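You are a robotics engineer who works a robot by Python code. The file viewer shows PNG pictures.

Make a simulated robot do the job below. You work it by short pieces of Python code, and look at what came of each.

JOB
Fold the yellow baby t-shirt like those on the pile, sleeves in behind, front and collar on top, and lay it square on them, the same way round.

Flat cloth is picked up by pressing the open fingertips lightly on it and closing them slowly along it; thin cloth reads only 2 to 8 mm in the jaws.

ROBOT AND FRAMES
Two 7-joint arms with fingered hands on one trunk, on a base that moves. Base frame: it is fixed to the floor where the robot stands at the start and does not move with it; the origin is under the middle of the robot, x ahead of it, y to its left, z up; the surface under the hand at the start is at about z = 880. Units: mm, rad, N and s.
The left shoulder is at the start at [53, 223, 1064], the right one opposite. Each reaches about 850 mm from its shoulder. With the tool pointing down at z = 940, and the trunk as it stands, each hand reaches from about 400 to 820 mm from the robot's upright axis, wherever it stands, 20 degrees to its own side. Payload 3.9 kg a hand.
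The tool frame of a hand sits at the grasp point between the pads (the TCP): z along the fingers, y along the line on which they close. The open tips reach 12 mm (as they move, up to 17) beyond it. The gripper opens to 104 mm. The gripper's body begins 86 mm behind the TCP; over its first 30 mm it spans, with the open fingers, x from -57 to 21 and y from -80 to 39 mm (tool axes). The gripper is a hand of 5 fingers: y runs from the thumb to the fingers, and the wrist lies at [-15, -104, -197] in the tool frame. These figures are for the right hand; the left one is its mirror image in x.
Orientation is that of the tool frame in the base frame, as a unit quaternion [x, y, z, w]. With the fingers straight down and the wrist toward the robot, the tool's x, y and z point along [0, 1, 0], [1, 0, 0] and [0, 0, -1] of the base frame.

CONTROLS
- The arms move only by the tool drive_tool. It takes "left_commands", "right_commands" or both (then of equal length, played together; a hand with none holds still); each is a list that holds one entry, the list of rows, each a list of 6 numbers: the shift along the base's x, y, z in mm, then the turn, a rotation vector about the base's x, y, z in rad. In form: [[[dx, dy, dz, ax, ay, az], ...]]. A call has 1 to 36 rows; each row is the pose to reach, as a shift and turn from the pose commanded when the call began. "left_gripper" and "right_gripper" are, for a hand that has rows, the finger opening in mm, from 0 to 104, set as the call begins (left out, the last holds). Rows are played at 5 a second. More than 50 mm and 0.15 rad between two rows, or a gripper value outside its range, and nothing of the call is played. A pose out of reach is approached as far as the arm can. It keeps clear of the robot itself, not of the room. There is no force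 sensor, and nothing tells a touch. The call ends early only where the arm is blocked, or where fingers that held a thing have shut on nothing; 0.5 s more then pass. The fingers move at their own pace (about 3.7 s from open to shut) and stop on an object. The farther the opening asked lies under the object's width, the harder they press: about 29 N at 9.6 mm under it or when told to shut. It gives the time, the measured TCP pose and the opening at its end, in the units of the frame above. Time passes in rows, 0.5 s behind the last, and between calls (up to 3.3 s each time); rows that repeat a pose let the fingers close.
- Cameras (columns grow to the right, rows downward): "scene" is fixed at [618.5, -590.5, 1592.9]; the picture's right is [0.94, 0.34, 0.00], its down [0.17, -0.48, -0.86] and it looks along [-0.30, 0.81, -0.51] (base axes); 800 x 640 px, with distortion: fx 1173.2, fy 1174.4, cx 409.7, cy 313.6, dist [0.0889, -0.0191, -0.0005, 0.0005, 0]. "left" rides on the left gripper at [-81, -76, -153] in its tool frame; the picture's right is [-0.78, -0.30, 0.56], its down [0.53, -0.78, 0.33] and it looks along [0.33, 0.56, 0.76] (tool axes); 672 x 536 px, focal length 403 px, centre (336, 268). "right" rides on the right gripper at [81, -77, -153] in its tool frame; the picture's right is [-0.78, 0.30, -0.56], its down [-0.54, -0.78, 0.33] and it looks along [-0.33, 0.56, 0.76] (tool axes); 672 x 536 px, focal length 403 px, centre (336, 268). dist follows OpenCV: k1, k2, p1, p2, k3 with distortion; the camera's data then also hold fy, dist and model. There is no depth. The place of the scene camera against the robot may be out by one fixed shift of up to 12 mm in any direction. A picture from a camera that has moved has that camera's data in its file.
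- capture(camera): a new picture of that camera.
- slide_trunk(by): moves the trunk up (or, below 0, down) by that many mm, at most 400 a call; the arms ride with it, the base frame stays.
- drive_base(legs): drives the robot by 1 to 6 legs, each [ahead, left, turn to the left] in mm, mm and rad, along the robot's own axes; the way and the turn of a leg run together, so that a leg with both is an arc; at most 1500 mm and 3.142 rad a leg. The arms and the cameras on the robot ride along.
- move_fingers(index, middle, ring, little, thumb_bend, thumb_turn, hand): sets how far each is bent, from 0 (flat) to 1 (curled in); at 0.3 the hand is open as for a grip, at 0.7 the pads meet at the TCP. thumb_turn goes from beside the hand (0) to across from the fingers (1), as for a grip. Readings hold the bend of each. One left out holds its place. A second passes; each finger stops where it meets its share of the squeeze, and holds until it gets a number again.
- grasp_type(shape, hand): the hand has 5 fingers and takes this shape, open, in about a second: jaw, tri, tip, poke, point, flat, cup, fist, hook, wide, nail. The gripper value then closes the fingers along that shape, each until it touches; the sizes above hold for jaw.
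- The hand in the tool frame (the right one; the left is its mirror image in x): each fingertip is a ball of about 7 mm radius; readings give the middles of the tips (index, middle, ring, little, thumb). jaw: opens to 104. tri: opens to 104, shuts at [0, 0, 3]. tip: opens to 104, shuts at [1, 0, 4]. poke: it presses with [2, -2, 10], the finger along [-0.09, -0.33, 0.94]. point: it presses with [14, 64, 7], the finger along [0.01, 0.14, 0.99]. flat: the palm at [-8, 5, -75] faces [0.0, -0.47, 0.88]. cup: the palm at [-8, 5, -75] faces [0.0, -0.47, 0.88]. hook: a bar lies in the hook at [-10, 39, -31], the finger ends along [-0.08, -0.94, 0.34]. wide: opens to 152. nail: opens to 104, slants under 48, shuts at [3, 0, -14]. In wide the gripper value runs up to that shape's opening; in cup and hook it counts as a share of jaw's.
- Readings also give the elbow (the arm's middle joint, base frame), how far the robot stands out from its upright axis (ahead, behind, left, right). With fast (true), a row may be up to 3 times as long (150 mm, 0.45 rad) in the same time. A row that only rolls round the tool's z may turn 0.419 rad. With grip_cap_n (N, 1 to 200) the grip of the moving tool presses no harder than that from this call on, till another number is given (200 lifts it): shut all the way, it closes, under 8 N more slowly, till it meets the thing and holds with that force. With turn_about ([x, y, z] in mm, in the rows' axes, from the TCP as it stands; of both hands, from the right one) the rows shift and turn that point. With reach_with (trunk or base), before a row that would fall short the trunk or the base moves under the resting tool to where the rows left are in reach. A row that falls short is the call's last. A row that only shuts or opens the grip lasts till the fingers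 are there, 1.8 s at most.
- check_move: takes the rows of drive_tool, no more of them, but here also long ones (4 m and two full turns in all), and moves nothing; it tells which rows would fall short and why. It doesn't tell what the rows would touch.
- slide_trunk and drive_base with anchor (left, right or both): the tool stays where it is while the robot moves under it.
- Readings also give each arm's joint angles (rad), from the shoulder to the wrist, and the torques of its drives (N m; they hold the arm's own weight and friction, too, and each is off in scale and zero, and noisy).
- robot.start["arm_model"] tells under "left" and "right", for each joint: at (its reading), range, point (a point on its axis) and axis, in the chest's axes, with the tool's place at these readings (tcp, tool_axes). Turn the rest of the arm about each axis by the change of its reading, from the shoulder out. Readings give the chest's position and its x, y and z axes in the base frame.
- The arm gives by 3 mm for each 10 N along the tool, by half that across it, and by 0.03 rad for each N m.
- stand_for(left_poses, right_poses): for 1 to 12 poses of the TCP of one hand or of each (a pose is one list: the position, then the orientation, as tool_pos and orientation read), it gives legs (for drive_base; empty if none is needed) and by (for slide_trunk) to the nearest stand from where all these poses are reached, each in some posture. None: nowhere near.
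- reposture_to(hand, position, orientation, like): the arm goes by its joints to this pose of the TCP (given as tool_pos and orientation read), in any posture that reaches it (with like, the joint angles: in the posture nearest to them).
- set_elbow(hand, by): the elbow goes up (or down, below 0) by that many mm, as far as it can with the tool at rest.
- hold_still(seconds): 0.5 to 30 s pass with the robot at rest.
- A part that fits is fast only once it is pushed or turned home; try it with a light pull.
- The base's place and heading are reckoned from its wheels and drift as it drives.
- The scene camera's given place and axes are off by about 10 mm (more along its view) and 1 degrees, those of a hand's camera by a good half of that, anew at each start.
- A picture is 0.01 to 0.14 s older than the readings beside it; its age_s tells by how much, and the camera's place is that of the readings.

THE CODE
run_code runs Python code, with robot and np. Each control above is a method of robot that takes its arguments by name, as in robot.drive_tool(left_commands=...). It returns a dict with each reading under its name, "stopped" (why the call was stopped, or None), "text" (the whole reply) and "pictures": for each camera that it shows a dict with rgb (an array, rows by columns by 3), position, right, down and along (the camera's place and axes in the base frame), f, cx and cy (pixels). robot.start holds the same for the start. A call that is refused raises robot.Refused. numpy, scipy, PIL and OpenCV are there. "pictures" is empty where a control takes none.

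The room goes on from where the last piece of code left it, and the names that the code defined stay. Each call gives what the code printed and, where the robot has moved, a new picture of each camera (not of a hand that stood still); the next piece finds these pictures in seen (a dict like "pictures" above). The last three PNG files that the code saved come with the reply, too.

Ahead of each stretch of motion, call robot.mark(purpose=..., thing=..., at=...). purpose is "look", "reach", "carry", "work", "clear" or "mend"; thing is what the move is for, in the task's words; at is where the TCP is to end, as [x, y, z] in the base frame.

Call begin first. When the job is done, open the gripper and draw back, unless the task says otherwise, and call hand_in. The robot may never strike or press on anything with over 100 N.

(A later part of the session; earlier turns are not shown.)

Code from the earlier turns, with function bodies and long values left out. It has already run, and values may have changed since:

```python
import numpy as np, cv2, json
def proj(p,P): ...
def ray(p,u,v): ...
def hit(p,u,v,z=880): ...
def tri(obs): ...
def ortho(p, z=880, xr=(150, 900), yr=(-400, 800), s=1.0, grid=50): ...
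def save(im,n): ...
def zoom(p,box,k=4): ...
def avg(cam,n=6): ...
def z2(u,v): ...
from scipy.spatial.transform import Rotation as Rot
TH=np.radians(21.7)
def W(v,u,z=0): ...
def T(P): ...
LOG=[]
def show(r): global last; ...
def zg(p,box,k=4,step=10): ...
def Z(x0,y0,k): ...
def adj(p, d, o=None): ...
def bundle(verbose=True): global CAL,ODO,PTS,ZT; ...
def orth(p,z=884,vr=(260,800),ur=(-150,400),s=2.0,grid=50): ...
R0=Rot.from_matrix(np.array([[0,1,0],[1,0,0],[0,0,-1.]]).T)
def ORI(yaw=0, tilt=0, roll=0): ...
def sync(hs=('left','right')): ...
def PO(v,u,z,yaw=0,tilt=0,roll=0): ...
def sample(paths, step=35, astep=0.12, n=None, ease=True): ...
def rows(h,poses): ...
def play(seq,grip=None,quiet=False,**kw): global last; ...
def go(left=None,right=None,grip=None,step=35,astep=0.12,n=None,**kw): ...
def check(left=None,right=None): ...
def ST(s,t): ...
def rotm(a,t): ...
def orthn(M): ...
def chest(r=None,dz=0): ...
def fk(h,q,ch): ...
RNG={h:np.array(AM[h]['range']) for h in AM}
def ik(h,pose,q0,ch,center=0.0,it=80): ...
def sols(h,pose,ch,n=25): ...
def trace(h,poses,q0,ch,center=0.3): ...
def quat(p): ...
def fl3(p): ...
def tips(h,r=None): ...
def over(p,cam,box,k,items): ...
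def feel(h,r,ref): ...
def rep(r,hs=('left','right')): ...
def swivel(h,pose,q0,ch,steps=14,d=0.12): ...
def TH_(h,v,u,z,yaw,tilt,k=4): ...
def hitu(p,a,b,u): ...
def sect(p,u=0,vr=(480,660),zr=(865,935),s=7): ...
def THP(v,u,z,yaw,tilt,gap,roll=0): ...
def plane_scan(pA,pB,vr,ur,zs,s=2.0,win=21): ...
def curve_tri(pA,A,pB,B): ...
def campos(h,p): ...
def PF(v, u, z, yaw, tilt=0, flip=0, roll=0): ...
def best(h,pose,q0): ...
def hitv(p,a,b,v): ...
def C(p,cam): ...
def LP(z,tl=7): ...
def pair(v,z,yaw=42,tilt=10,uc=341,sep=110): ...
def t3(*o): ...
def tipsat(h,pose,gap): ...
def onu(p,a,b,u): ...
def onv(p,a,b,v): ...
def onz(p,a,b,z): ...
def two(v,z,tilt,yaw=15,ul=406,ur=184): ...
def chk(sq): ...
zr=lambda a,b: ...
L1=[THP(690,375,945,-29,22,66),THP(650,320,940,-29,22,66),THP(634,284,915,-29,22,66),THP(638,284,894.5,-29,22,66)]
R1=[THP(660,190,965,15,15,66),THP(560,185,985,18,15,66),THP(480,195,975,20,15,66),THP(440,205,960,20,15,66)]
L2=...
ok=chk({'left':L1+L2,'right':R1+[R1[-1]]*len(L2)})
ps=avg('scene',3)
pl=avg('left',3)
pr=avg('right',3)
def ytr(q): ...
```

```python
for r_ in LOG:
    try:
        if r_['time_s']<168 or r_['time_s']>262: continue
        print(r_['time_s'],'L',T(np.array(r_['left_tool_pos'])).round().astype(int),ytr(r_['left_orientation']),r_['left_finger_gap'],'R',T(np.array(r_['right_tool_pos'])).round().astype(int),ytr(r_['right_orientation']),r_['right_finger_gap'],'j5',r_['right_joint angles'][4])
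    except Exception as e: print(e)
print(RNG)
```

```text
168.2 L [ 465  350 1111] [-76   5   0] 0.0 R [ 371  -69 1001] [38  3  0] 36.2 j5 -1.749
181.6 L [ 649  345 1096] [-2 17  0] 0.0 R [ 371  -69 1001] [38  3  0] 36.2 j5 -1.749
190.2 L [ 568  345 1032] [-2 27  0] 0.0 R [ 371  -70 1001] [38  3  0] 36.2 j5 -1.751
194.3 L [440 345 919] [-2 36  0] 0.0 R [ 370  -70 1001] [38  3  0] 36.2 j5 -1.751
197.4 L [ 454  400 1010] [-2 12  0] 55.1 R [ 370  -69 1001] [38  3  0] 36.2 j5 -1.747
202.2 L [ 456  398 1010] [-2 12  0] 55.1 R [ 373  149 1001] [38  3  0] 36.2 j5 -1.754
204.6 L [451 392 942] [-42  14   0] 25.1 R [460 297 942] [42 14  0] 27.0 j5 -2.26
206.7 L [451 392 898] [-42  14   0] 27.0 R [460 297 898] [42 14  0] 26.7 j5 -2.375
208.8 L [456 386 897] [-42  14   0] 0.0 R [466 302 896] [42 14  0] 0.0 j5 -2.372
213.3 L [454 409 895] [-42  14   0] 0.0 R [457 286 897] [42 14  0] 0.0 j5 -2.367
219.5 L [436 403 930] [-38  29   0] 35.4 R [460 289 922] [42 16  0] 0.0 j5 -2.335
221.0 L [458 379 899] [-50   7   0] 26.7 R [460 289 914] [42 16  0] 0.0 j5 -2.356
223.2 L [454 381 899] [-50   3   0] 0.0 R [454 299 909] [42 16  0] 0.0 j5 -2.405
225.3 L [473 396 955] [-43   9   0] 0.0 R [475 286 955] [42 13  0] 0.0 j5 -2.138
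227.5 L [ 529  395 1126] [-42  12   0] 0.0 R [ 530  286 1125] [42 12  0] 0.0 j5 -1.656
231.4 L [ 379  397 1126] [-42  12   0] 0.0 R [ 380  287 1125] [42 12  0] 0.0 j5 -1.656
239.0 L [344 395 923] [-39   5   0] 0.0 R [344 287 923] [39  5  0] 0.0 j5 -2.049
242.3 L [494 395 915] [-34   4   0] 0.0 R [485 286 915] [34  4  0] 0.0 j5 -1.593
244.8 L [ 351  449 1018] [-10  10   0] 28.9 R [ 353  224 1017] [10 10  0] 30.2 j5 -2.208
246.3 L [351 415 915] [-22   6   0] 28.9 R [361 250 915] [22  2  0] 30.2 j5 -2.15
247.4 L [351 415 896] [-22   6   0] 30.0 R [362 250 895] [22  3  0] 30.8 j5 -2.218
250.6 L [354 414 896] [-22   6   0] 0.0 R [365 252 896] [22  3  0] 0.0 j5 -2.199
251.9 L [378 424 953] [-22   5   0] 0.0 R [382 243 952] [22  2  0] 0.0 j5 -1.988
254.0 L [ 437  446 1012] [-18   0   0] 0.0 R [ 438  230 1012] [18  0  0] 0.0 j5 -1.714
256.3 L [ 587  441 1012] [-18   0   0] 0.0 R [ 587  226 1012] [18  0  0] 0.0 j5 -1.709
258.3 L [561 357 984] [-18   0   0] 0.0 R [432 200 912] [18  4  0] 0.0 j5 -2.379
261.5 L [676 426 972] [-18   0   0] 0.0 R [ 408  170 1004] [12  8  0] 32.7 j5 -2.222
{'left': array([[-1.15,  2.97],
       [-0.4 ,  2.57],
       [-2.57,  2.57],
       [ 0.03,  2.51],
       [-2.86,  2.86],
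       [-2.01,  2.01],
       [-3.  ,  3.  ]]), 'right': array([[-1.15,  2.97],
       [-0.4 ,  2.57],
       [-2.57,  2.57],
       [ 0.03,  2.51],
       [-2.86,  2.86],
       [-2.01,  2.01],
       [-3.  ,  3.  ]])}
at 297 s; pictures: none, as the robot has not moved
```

```python
HM=[((-15,5,-5),28),((-15,32,-45),32),((-15,12,-95),42),((0,-35,-45),14),((0,-55,-100),25),((-15,-40,-140),42),((-15,-104,-197),55),((81,-77,-153),26),((45,-90,-175),22)]
def body(h,pose,q=None,ch=None):
    s=np.array([1 if h=='right' else -1,1,1]); pts=[(pose[0]+pose[1].apply(np.array(c)*s),r) for c,r in HM]
    ch=ch or chest(); q0=q if q is not None else last[h+'_joint angles']
    qq,e,el,m=ik(h,pose,q0,ch,center=0.3,it=40); w=pts[6][0]
    pts+=[(w+(el-w)*t,50) for t in (0.2,0.4,0.6,0.8,1)]
    return pts,qq,e,m
def clear(pl_,pr_,ql=None,qr=None):
    a,qa,ea,ma=body('left',pl_,ql);b,qb,eb,mb=body('right',pr_,qr)
    d=[(np.linalg.norm(x[0]-y[0])-x[1]-y[1],i,j) for i,x in enumerate(a) for j,y in enumerate(b)]
    m=min(d); return f'clear {m[0]:.0f} (L{m[1]},R{m[2]}) errL {ea:.0f} errR {eb:.0f} mL {ma:.2f} mR {mb:.2f} j4 {qa[3]:.2f} {qb[3]:.2f}'
print('ref pair',clear(*pair(451,898,42,14,345,95)))
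for yl,tl in [(-20,10),(0,10),(-35,10),(-20,4),(-45,12)]:
    for yr,tr in [(42,8),(42,0),(25,5)]:
        print(yl,tl,yr,tr,clear(PO(700,435,892,yl,tl),PO(485,470,892,yr,tr)),'|',clear(PO(700,335,905,yl,tl),PO(490,285,905,yr,tr)))
```

```text
ref pair clear 26 (L1,R1) errL 0 errR 0 mL 0.53 mR 0.42 j4 1.98 1.99
-20 10 42 8 clear 23 (L9,R2) errL 0 errR 0 mL 0.64 mR 0.59 j4 0.80 1.56 | clear 22 (L7,R2) errL 0 errR 0 mL 0.36 mR 0.54 j4 0.55 1.80
-20 10 42 0 clear 16 (L6,R2) errL 0 errR 0 mL 0.64 mR 0.53 j4 0.80 1.44 | clear 12 (L7,R2) errL 0 errR 0 mL 0.36 mR 0.38 j4 0.55 1.72
-20 10 25 5 clear 23 (L9,R2) errL 0 errR 0 mL 0.64 mR 0.52 j4 0.80 1.54 | clear 21 (L7,R2) errL 0 errR 0 mL 0.36 mR 0.56 j4 0.55 1.85
0 10 42 8 clear 3 (L9,R2) errL 0 errR 0 mL 0.58 mR 0.59 j4 0.84 1.56 | clear 31 (L6,R2) errL 0 errR 0 mL 0.26 mR 0.54 j4 0.50 1.80
0 10 42 0 clear -8 (L9,R5) errL 0 errR 0 mL 0.58 mR 0.53 j4 0.84 1.44 | clear 22 (L6,R2) errL 0 errR 0 mL 0.26 mR 0.38 j4 0.50 1.72
0 10 25 5 clear 2 (L9,R2) errL 0 errR 0 mL 0.58 mR 0.52 j4 0.84 1.54 | clear 31 (L6,R2) errL 0 errR 0 mL 0.26 mR 0.56 j4 0.50 1.85
-35 10 42 8 clear 24 (L7,R2) errL 0 errR 0 mL 0.60 mR 0.59 j4 0.63 1.56 | clear 30 (L7,R2) errL 0 errR 0 mL 0.32 mR 0.54 j4 0.35 1.80
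-35 10 42 0 clear 20 (L7,R2) errL 0 errR 0 mL 0.60 mR 0.53 j4 0.63 1.44 | clear 19 (L7,R2) errL 0 errR 0 mL 0.32 mR 0.38 j4 0.35 1.72
-35 10 25 5 clear 23 (L7,R2) errL 0 errR 0 mL 0.60 mR 0.52 j4 0.63 1.54 | clear 30 (L7,R2) errL 0 errR 0 mL 0.32 mR 0.56 j4 0.35 1.85
-20 4 42 8 clear 32 (L9,R2) errL 0 errR 0 mL 0.55 mR 0.59 j4 0.62 1.56 | clear 38 (L7,R2) errL 3 errR 0 mL 0.09 mR 0.54 j4 0.13 1.80
-20 4 42 0 clear 26 (L9,R2) errL 0 errR 0 mL 0.55 mR 0.53 j4 0.62 1.44 | clear 29 (L7,R2) errL 3 errR 0 mL 0.09 mR 0.38 j4 0.13 1.72
-20 4 25 5 clear 30 (L11,R7) errL 0 errR 0 mL 0.55 mR 0.52 j4 0.62 1.54 | clear 37 (L7,R2) errL 3 errR 0 mL 0.09 mR 0.56 j4 0.13 1.85
-45 12 42 8 clear 14 (L7,R2) errL 0 errR 0 mL 0.41 mR 0.59 j4 0.44 1.56 | clear 44 (L7,R2) errL 6 errR 0 mL 0.02 mR 0.54 j4 0.05 1.80
-45 12 42 0 clear 7 (L7,R2) errL 0 errR 0 mL 0.41 mR 0.53 j4 0.44 1.44 | clear 32 (L7,R2) errL 6 errR 0 mL 0.02 mR 0.38 j4 0.05 1.72
-45 12 25 5 clear 14 (L7,R2) errL 0 errR 0 mL 0.41 mR 0.52 j4 0.44 1.54 | clear 44 (L7,R2) errL 6 errR 0 mL 0.02 mR 0.56 j4 0.05 1.85
at 297 s; pictures: none, as the robot has not moved
```

```python
robot.mark(purpose='reach',thing="yellow t-shirt's shoulders",at=fl3(W(440,255,900)))
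L=[THP(703,426,942,-29,24,66),THP(640,420,985,-30,20,66),THP(470,390,965,-33,14,50),THP(421,376,915,-35,13,48)]
R=[THP(440,205,960,20,15,66),THP(435,212,960,24,15,66),THP(424,230,945,32,14,50),THP(418,240,915,35,13,48)]
L2=[THP(420,375,889.3,-35,13,48)];R2=[THP(418,240,889.3,35,13,48)]
L3=[THP(368,400,889.3,-35,13,48)];R3=[THP(366,265,889.3,35,13,48)]
print(clear(L2[0],R2[0]),clear(L3[0],R3[0]))
ok=chk({'left':L+L2+L3,'right':R+R2+R3}); print(ok)
if ok:
    r=go(left=L[:1],n=2,quiet=True)
    r=go(left=L[1:],right=R[1:],grip={'left':48,'right':48},step=38,quiet=True); REF=r
    ps0=avg('scene',1); pl0=avg('left',1); pr0=avg('right',1)
    r=go(left=L2,right=R2,n=3); rep(r)
    print(T(tips('left')[4]),T(tips('right')[4]))
```

```text
clear 36 (L1,R1) errL 0 errR 0 mL 0.52 mR 0.37 j4 1.99 2.07 clear 36 (L1,R1) errL 0 errR 0 mL 0.32 mR 0.22 j4 2.20 2.24
True
t 301.8 stopped None
left vuz [444.44 357.4  900.7 ] gap 47.2 q [0.78, 0.616, 0.071, 0.086] elbow [ 278.89  746.8  1120.  ] j [1.431, 0.571, -1.716, 1.981, 0.534, -0.925, 1.178]
right vuz [442.71 257.56 900.5 ] gap 47.2 q [0.287, 0.951, 0.11, 0.031] elbow [ 210.75  -97.86 1167.  ] j [1.613, 0.873, -1.944, 2.065, -2.571, 0.634, -2.014]
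left err [-0.55 -0.11  1.28] 0.006 rows 3
right err [-0.28  0.07  1.08] 0.007 rows 3
left z 900.7 cmd 899.4 F [0.31 0.43 2.22] dt [-0.82 -0.71 -0.94 -0.01  0.28 -0.05 -0.05] gap 47.2 tips [[-6.5, 31.9, 5.1], [10.4, 31.2, 4.1], [0.1, -30.8, 2.9]]
right z 900.5 cmd 899.4 F [0.52 0.55 1.48] dt [ 0.07 -0.59 -0.99 -0.09  0.19  0.22  0.  ] gap 47.2 tips [[6.3, 31.5, 4.2], [-11.2, 30.4, 3.7], [0.2, -32.3, 2.5]]
[420.47 374.4  891.05] [417.19 240.16 890.73]
at 302 s; pictures: scene, right, left
```

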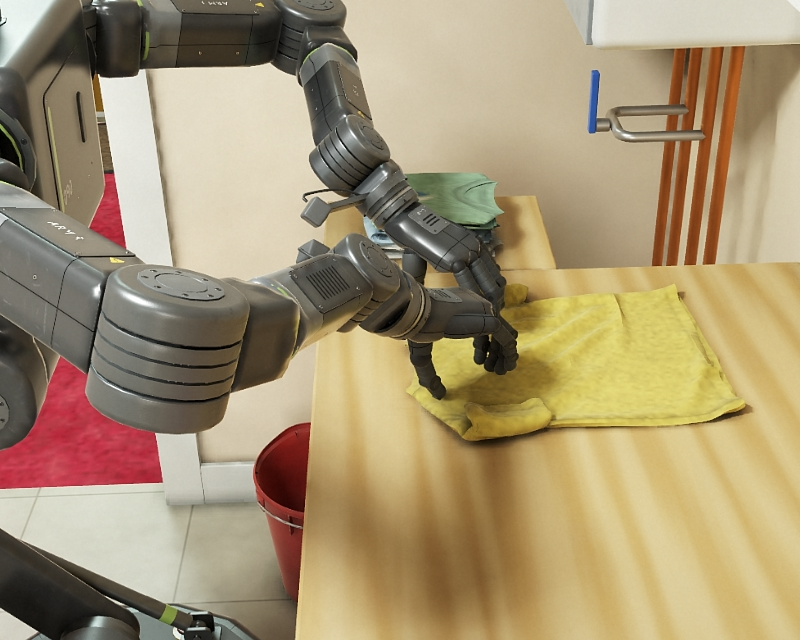

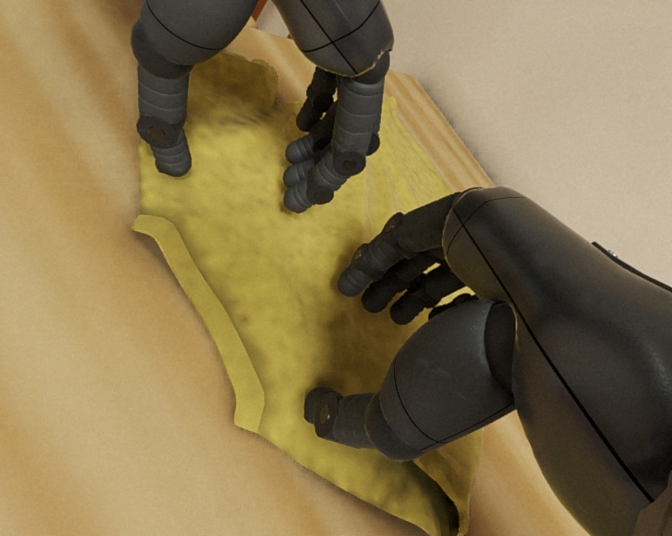

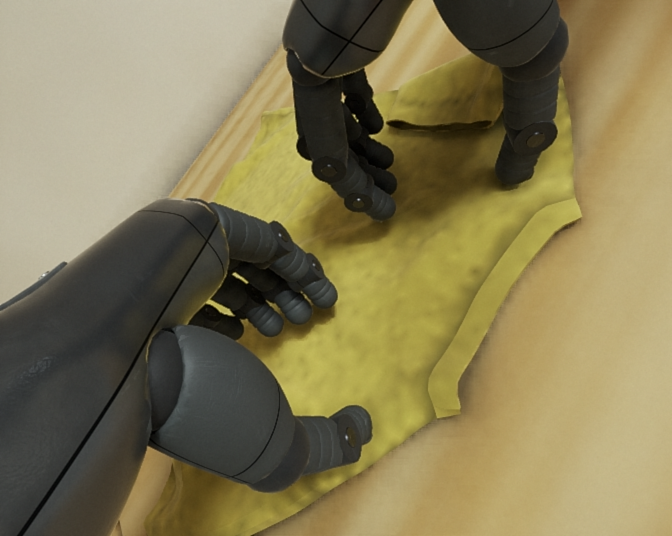

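```python
robot.mark(purpose='work',thing='yellow t-shirt, drawn nearer',at=fl3(R3[0][0]))
L3=[THP(366,396,889.0,-35,13,48)];R3=[THP(364,261,889.0,35,13,48)]
r=go(left=L3,right=R3,step=12); rep(r)
ps=avg('scene',2); save(orth(C(ps,'scene'),885,(260,800),(40,600),1.8),'a')
```

```text
t 303.6 stopped None
left vuz [390.39 378.15 900.4 ] gap 48.1 q [0.779, 0.617, 0.071, 0.087] elbow [ 261.02  772.21 1115.  ] j [1.398, 0.663, -1.735, 2.19, 0.433, -1.026, 1.264]
right vuz [388.76 278.6  900.8 ] gap 47.0 q [0.288, 0.951, 0.109, 0.031] elbow [ 209.08  -99.35 1156.  ] j [1.555, 0.878, -1.922, 2.246, -2.712, 0.803, -1.88]
left err [-0.6  -0.35  1.28] 0.004 rows 6
right err [-0.23  0.1   1.68] 0.008 rows 6
left z 900.4 cmd 899.1 F [ 1.76 -1.41  3.5 ] dt [-3.26 -0.48 -2.41  0.92  0.49 -0.39 -0.09] gap 48.1 tips [[-6.5, 31.9, 5.1], [10.4, 31.2, 4.1], [0.1, -30.8, 2.9]]
right z 900.8 cmd 899.1 F [1.74 0.86 2.19] dt [-1.57 -0.37 -1.82  0.87  0.3   0.19  0.  ] gap 47.0 tips [[6.3, 31.5, 4.2], [-11.2, 30.4, 3.7], [-0.9, -31.9, 2.4]]
at 304 s; pictures: scene, right, left, a.png
```

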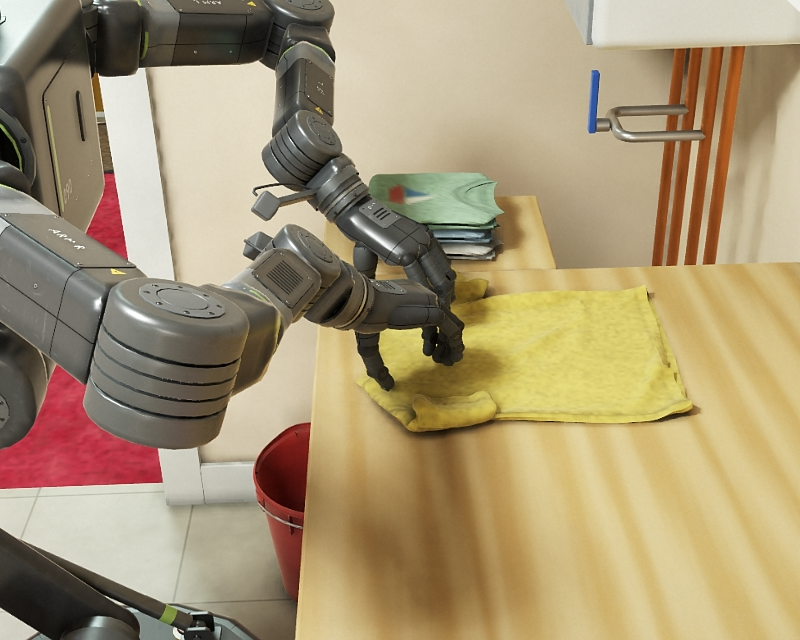

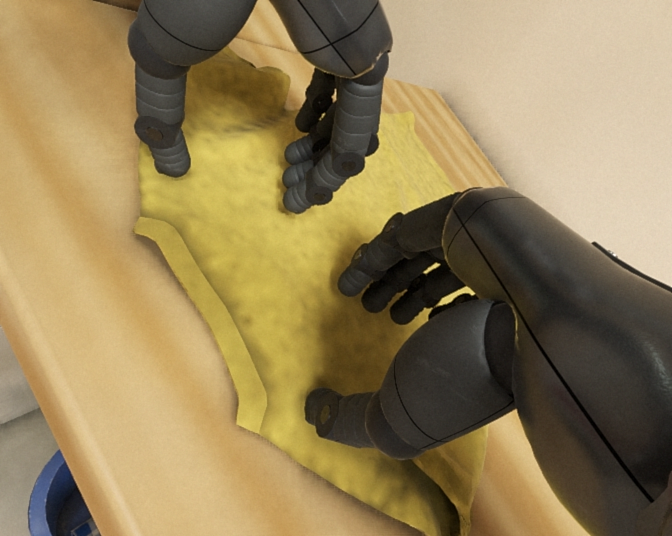

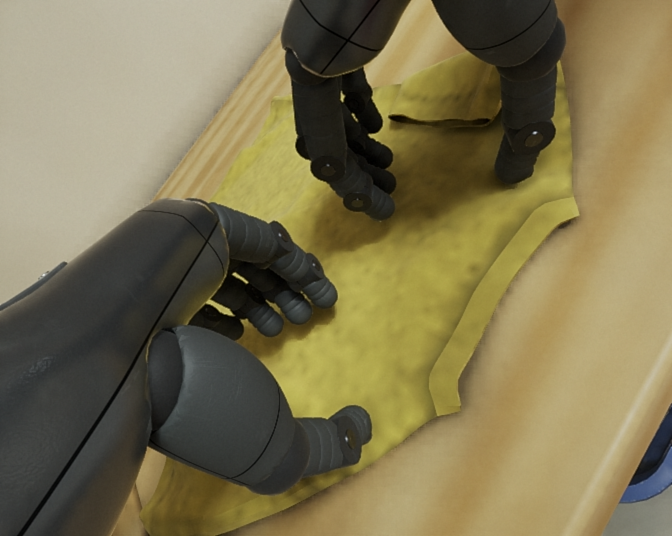

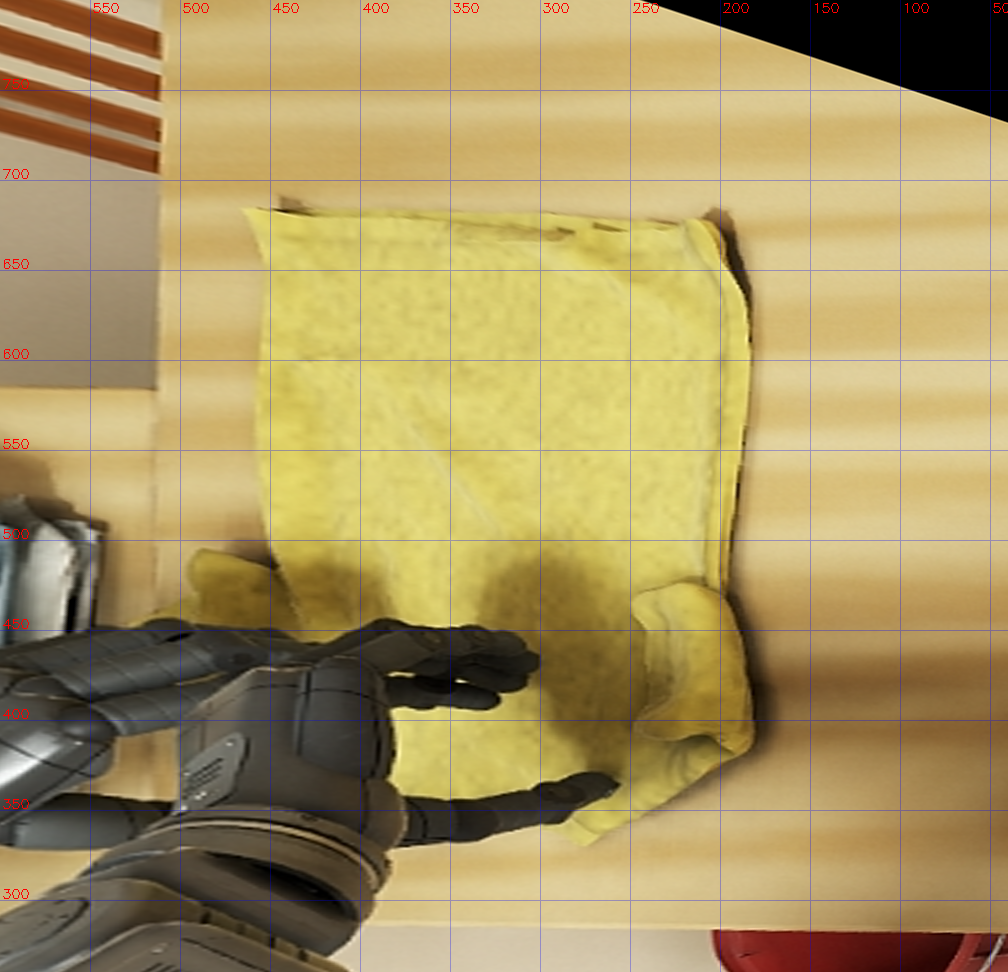

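```python
robot.mark(purpose='reach',thing="yellow t-shirt's left sleeve and hem corner",at=fl3(W(440,480,895)))
L=[PO(395,379,935,-35,13),PO(480,420,985,-28,12),PO(610,445,975,-20,10),PO(660,442,945,-18,10)]
R=[PO(390,279,935,35,13),PO(388,290,965,36,12),PO(400,370,975,40,10),PO(425,455,955,42,8)]
print([clear(a,b) for a,b in zip(L,R)])
sq=sample({'left':L,'right':R},step=36)
if chk(sq):
    r=play(sq,{'left':27,'right':28})
    ps=avg('scene',3);pl=avg('left',3);pr=avg('right',3)
    save(orth(C(ps,'scene'),885,(280,740),(140,600),2.0),'a')
    save(np.hstack([orth(C(pr,'right'),886,(330,540),(380,580),3.5),orth(C(pl,'left'),884,(560,770),(330,530),3.5)]),'b')
```

```text
['clear 37 (L1,R1) errL 0 errR 0 mL 0.30 mR 0.23 j4 2.22 2.28', 'clear 77 (L7,R2) errL 0 errR 0 mL 0.52 mR 0.22 j4 2.00 2.29', 'clear 34 (L7,R2) errL 0 errR 0 mL 0.94 mR 0.38 j4 1.45 2.13', 'clear 38 (L6,R2) errL 0 errR 0 mL 0.81 mR 0.60 j4 1.16 1.86']
t 307.4 stopped None
left vuz [660.18 442.46 944.8 ] gap 26.7 q [0.682, 0.726, 0.065, 0.06] elbow [ 305.16  696.53 1157.  ] j [1.56, 0.403, -1.665, 1.171, 1.065, -0.747, 0.716]
right vuz [424.94 454.7  955.2 ] gap 27.5 q [0.227, 0.971, 0.068, 0.015] elbow [ 305.73   62.38 1206.  ] j [1.726, 0.297, -1.826, 1.866, -2.257, 0.867, -1.984]
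left err [ 0.18  0.46 -0.2 ] 0.004 rows 12
right err [-0.06 -0.3   0.2 ] 0.002 rows 12
at 307 s; pictures: scene, right, left, a.png, b.png
```

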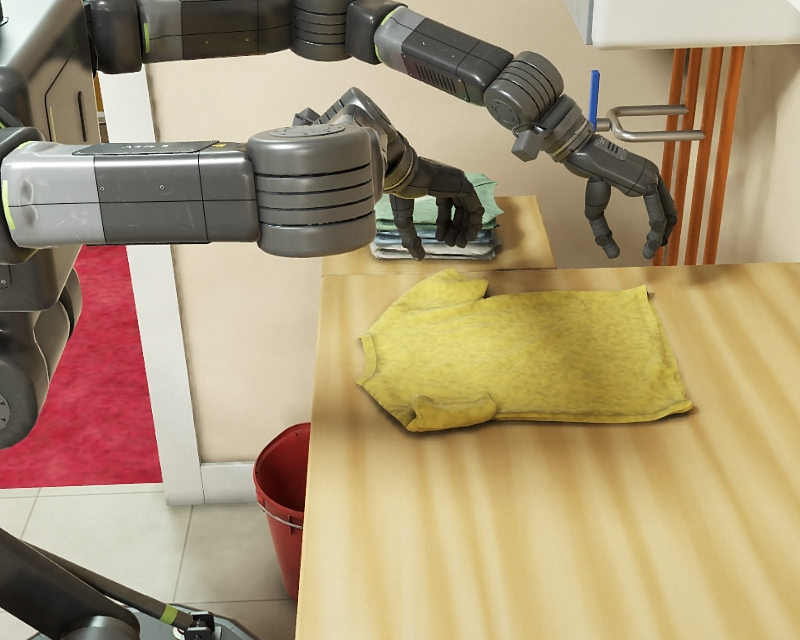

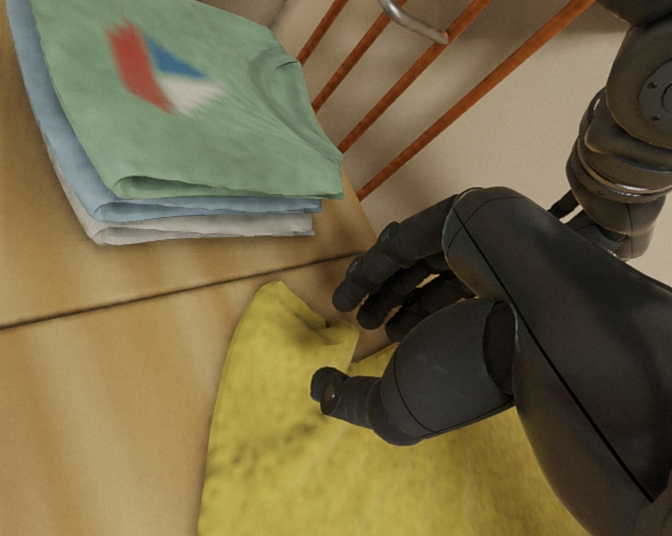

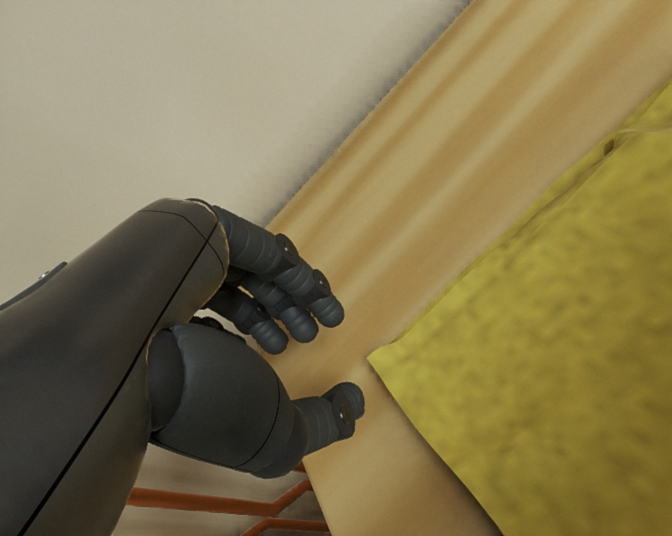

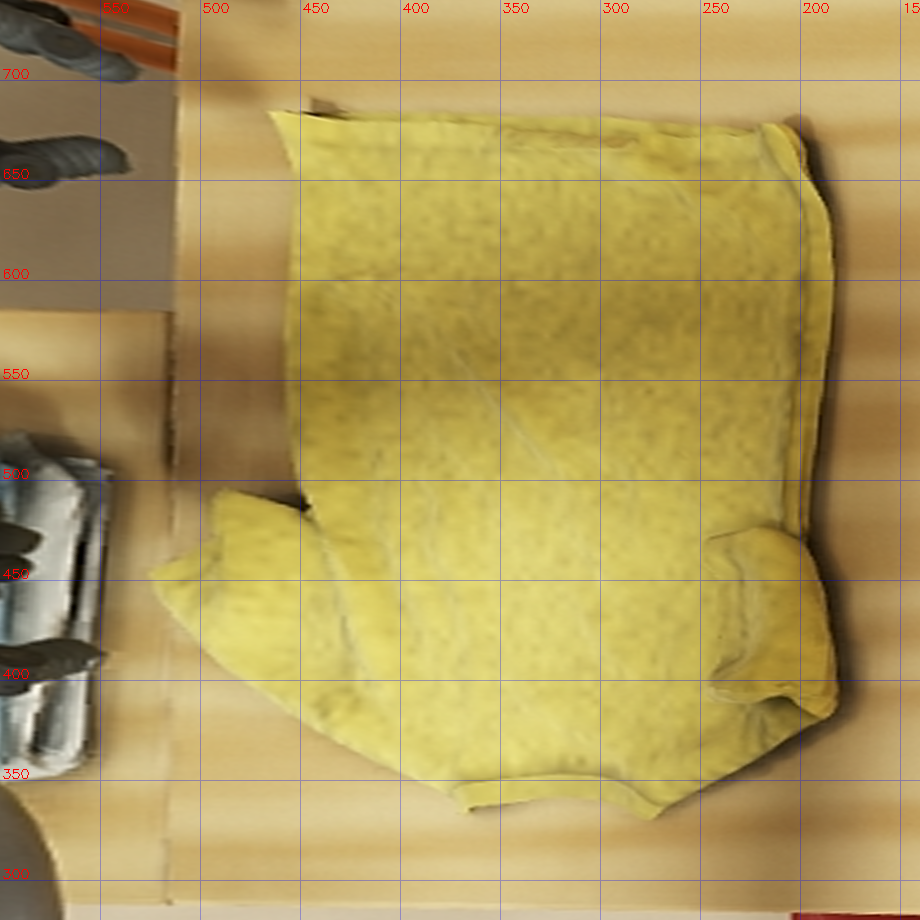

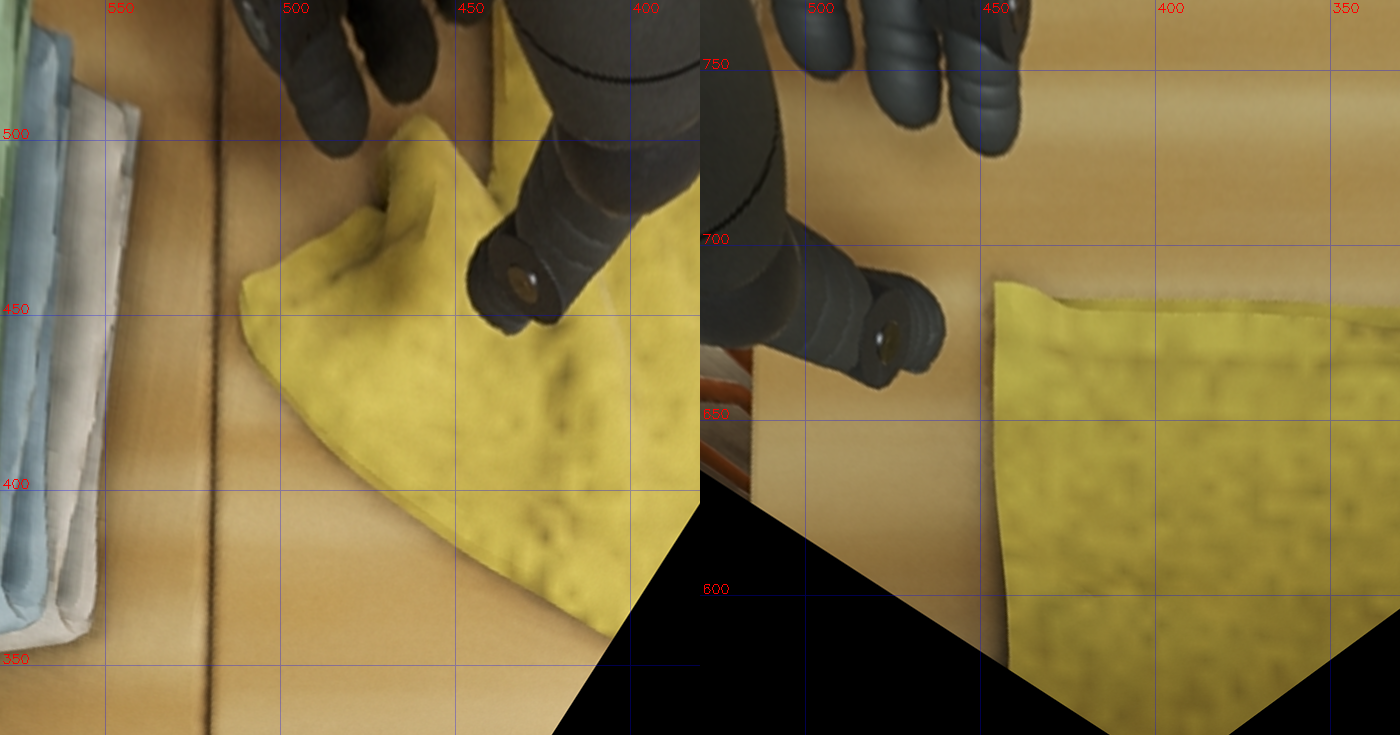

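```python
A=C(pl,'left');B=C(pr,'right');S=C(ps,'scene')
def pix(p,v,u,z): return proj(p,W(v,u,z))
def t2(a,b): return t3((a[0],*pix(a[0],*a[1])),(b[0],*pix(b[0],*b[1])))
print('hem corner'); t2((S,(684.5,465,885)),(A,(689.5,446,884)))
print('cuff shoulder corner'); t2((S,(453,526,885)),(B,(459,511,886)))
print('cuff armpit corner'); t2((S,(495,489,885)),(B,(507,459,886)))
zz,sc=plane_scan(S,B,(340,520),(390,530),np.arange(878,915,0.5),s=2.0,win=25)
for v_ in (380,400,420,440,460,480):
    print(v_,[ (float(zz[int((520-v_)*2),int((530-u_)*2)]) if sc[int((520-v_)*2),int((530-u_)*2)]>0.45 else None) for u_ in (500,485,470,455,440,425,410)])
save(zoom(pr,(190,260,400,470),5),'a'); save(zoom(ps,(370,255,510,335),8),'b')
```

```text
hem corner
[678.6 442.  898.2] [array([ 0.1, -0.1]), array([0.3, 0.2])]
cuff shoulder corner
[451.8 508.3 894.8] [array([ 0.1, -0.1]), array([-0.3,  0.3])]
cuff armpit corner
[491.4 458.4 901.8] [array([-0.1,  0.2]), array([ 0.3, -0.3])]
380 [884.0, 885.0, 888.5, 888.5, 888.0, 892.5, 889.0]
400 [888.0, 889.5, 890.0, 892.0, 889.5, 887.5, 888.0]
420 [None, 890.0, 894.5, 889.0, 887.0, 888.0, None]
440 [893.0, 894.0, 900.0, None, 895.0, None, 890.5]
460 [911.5, 890.5, 896.0, 902.5, None, 878.0, 878.0]
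480 [None, None, 900.0, 894.5, 914.5, None, None]
at 307 s; pictures: a.png, b.png
```

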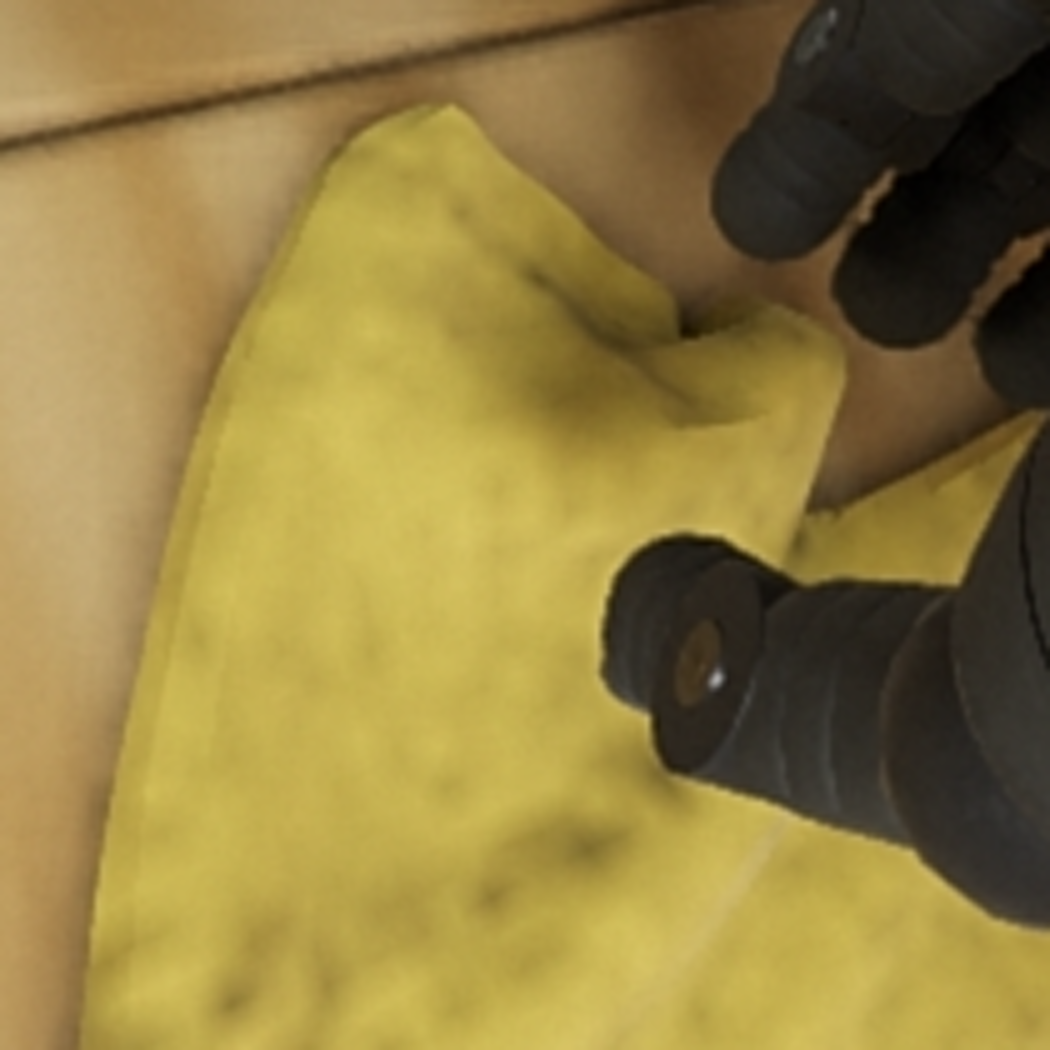

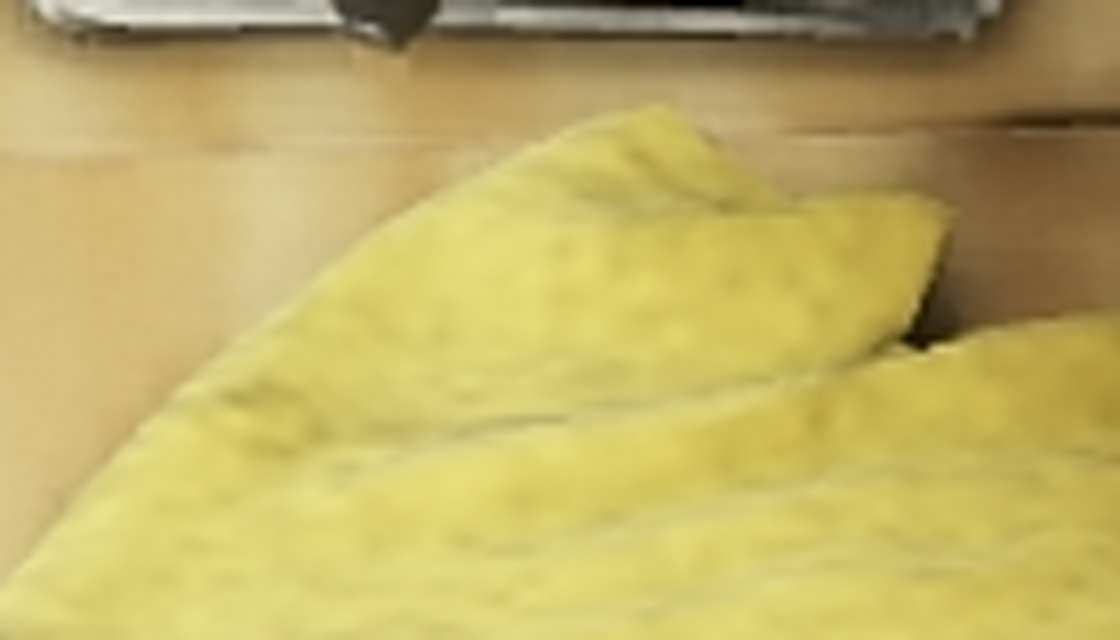

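```python
Lp=PO(660,430,891.3,-18,2); Rp=PO(442,481,891.3,42,2)
print(clear(Lp,Rp))
for h,p in (('left',Lp),('right',Rp)): print(h,np.array([T(x) for x in tipsat(h,p,22)]).round(0).tolist())
L=[PO(660,431,908,-18,2)];R=[PO(441,480,912,42,2)]
if chk({'left':L+[Lp],'right':R+[Rp]}):
    r=go(left=L,right=R,grip={'left':23,'right':23},step=18,quiet=True); REF=r
    r=go(left=[Lp],right=[Rp],n=3); rep(r)
    pl=avg('left',1);pr=avg('right',1)
    save(np.hstack([zoom(pl,(260,250,440,430),4),zoom(pr,(232,250,412,430),4)]),'a')
```

```text
clear 30 (L9,R2) errL 0 errR 0 mL 0.68 mR 0.56 j4 0.95 1.62
left [[675.0, 419.0, 888.0], [681.0, 435.0, 888.0], [686.0, 450.0, 892.0], [693.0, 464.0, 904.0], [642.0, 436.0, 888.0]]
right [[451.0, 498.0, 888.0], [463.0, 485.0, 888.0], [474.0, 474.0, 892.0], [485.0, 464.0, 904.0], [428.0, 468.0, 888.0]]
t 309.6 stopped None
left vuz [659.74 430.79 894.5 ] gap 22.4 q [0.684, 0.729, 0.014, 0.014] elbow [ 314.52  655.13 1134.  ] j [1.489, 0.274, -1.651, 0.948, 1.206, -0.789, 0.538]
right vuz [441.66 480.77 893.6 ] gap 24.0 q [0.227, 0.974, 0.019, 0.005] elbow [ 315.12  110.3  1177.  ] j [1.637, 0.148, -1.883, 1.627, -2.176, 0.815, -2.087]
left err [-0.26  0.79  3.2 ] 0.005 rows 3
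right err [-0.34 -0.23  2.3 ] 0.005 rows 3
left z 894.5 cmd 891.3 F [-0.65  0.99  4.93] dt [-3.37 -0.77 -0.98 -0.36  0.25 -0.27 -0.13] gap 22.4 tips [[-6.3, 18.6, 3.7], [11.0, 18.4, 4.7], [0.4, -19.2, 2.6]]
right z 893.6 cmd 891.3 F [-0.11 -1.21  4.77] dt [-1.46 -0.72 -1.73 -0.28  0.36  0.04 -0.09] gap 24.0 tips [[6.1, 18.7, 4.1], [-11.6, 18.9, 3.4], [-0.2, -19.0, 2.1]]
at 310 s; pictures: scene, right, left, a.png
```

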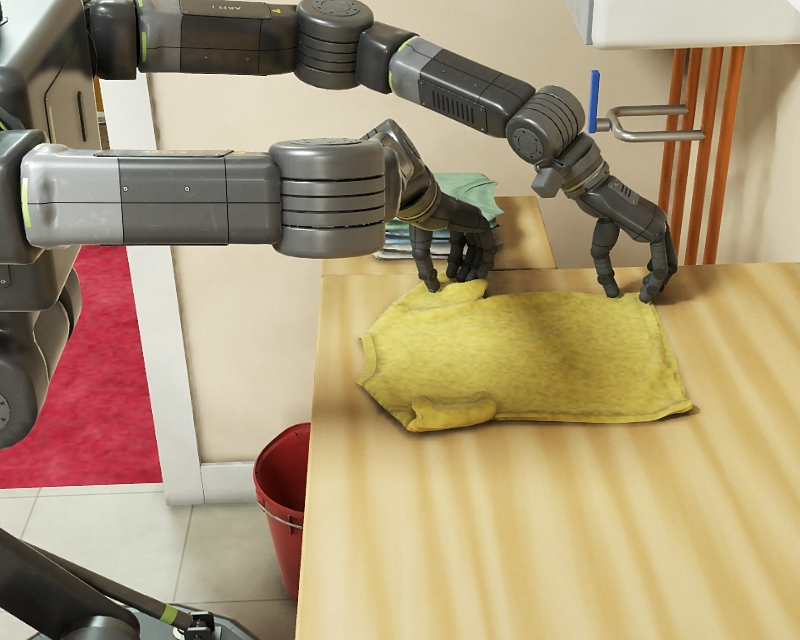

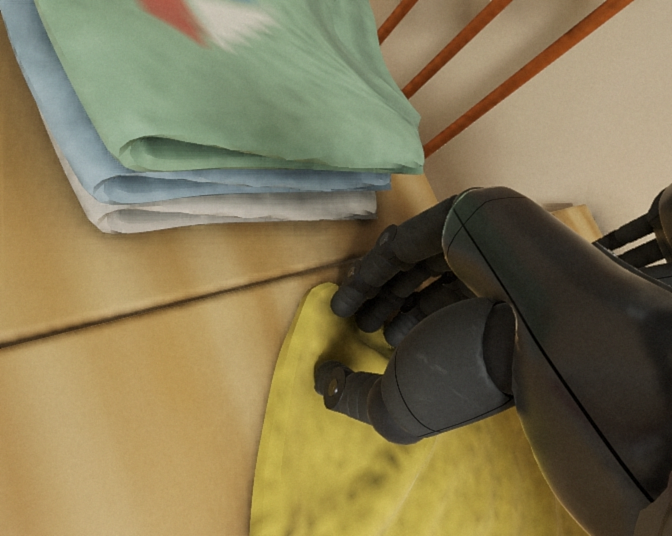

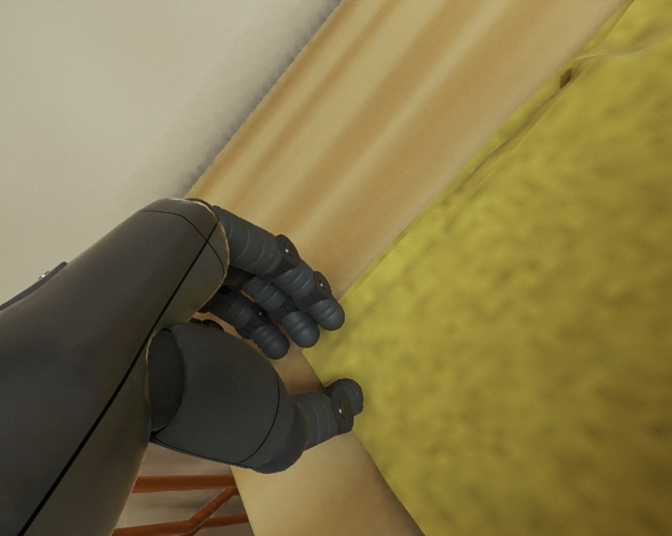

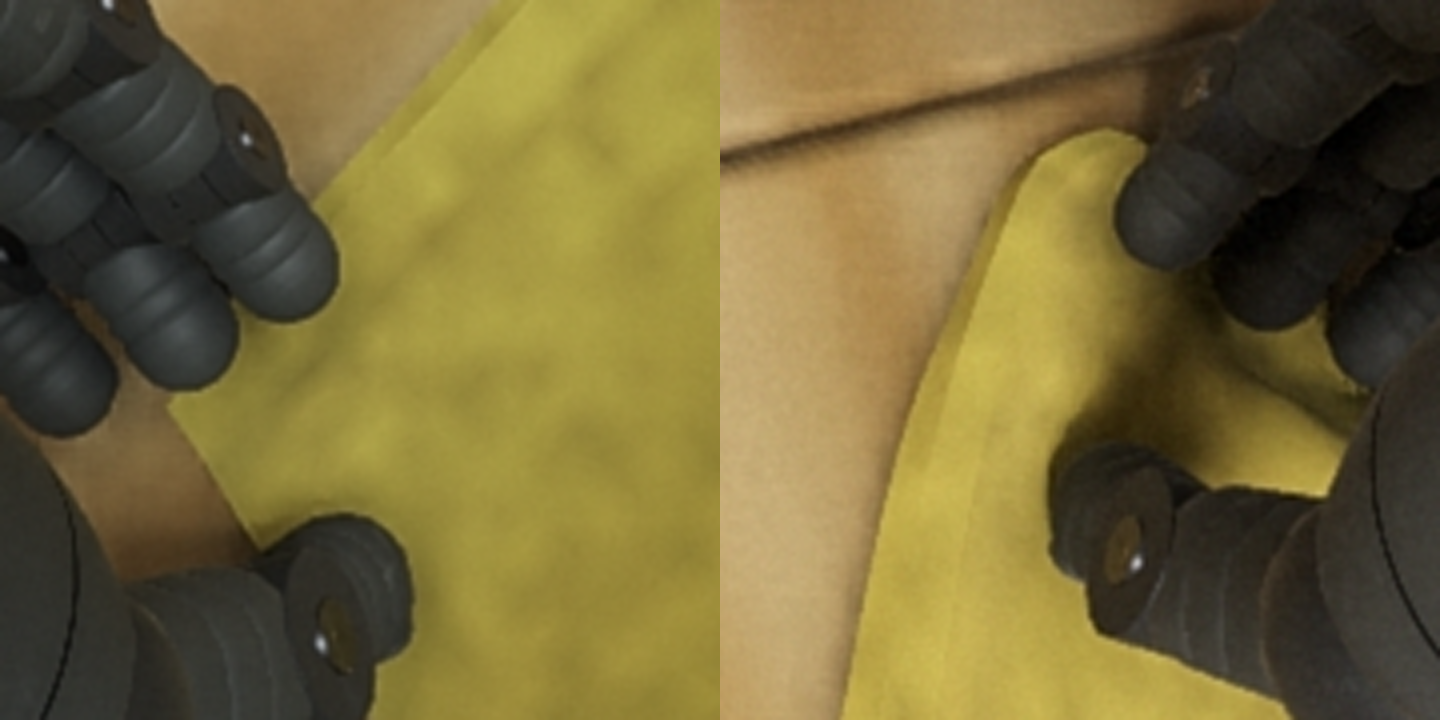

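```python
r=play({'left':[Lp]*6,'right':[Rp]*6},{'left':0,'right':0},quiet=True)
print(r['left_fingertips'],r['right_fingertips'],r['left_finger_gap'],r['right_finger_gap'])
robot.mark(purpose='work',thing="yellow t-shirt's left side, folded in",at=fl3(W(440,322,905)))
r=go(left=[PF(662,422,920,-18,4,8)],right=[PF(442,462,930,42,3,3)],n=3)
pl=avg('left',1);pr=avg('right',1)
save(np.hstack([zoom(pl,(260,270,460,470),3),zoom(pr,(212,270,412,470),3)]),'a')
```

```text
[[-7.7, 3.8, 4.2], [10.8, 1.5, 3.9], [27.2, 0.8, 0.0], [42.5, 2.2, -11.5], [-0.6, -8.9, 4.0]] [[7.4, 2.7, 4.0], [-11.4, 3.2, 3.5], [-27.7, 0.7, 1.5], [-43.0, 2.1, -11.2], [-1.0, -7.8, 3.6]] 0.0 0.0
t 314.2 stopped None
left vuz [662.06 422.01 919.8 ] gap 0.0 q [0.68, 0.729, -0.003, 0.085] elbow [ 309.66  675.37 1138.  ] j [1.496, 0.337, -1.613, 1.019, 1.253, -0.714, 0.571]
right vuz [441.86 461.53 930.2 ] gap 0.0 q [0.226, 0.974, 0.005, 0.019] elbow [ 312.73   96.19 1206.  ] j [1.726, 0.192, -1.862, 1.691, -2.08, 0.871, -2.14]
left err [ 0.06  0.01 -0.2 ] 0.005 rows 3
right err [-0.14 -0.47  0.2 ] 0.005 rows 3
at 315 s; pictures: scene, right, left, a.png
```

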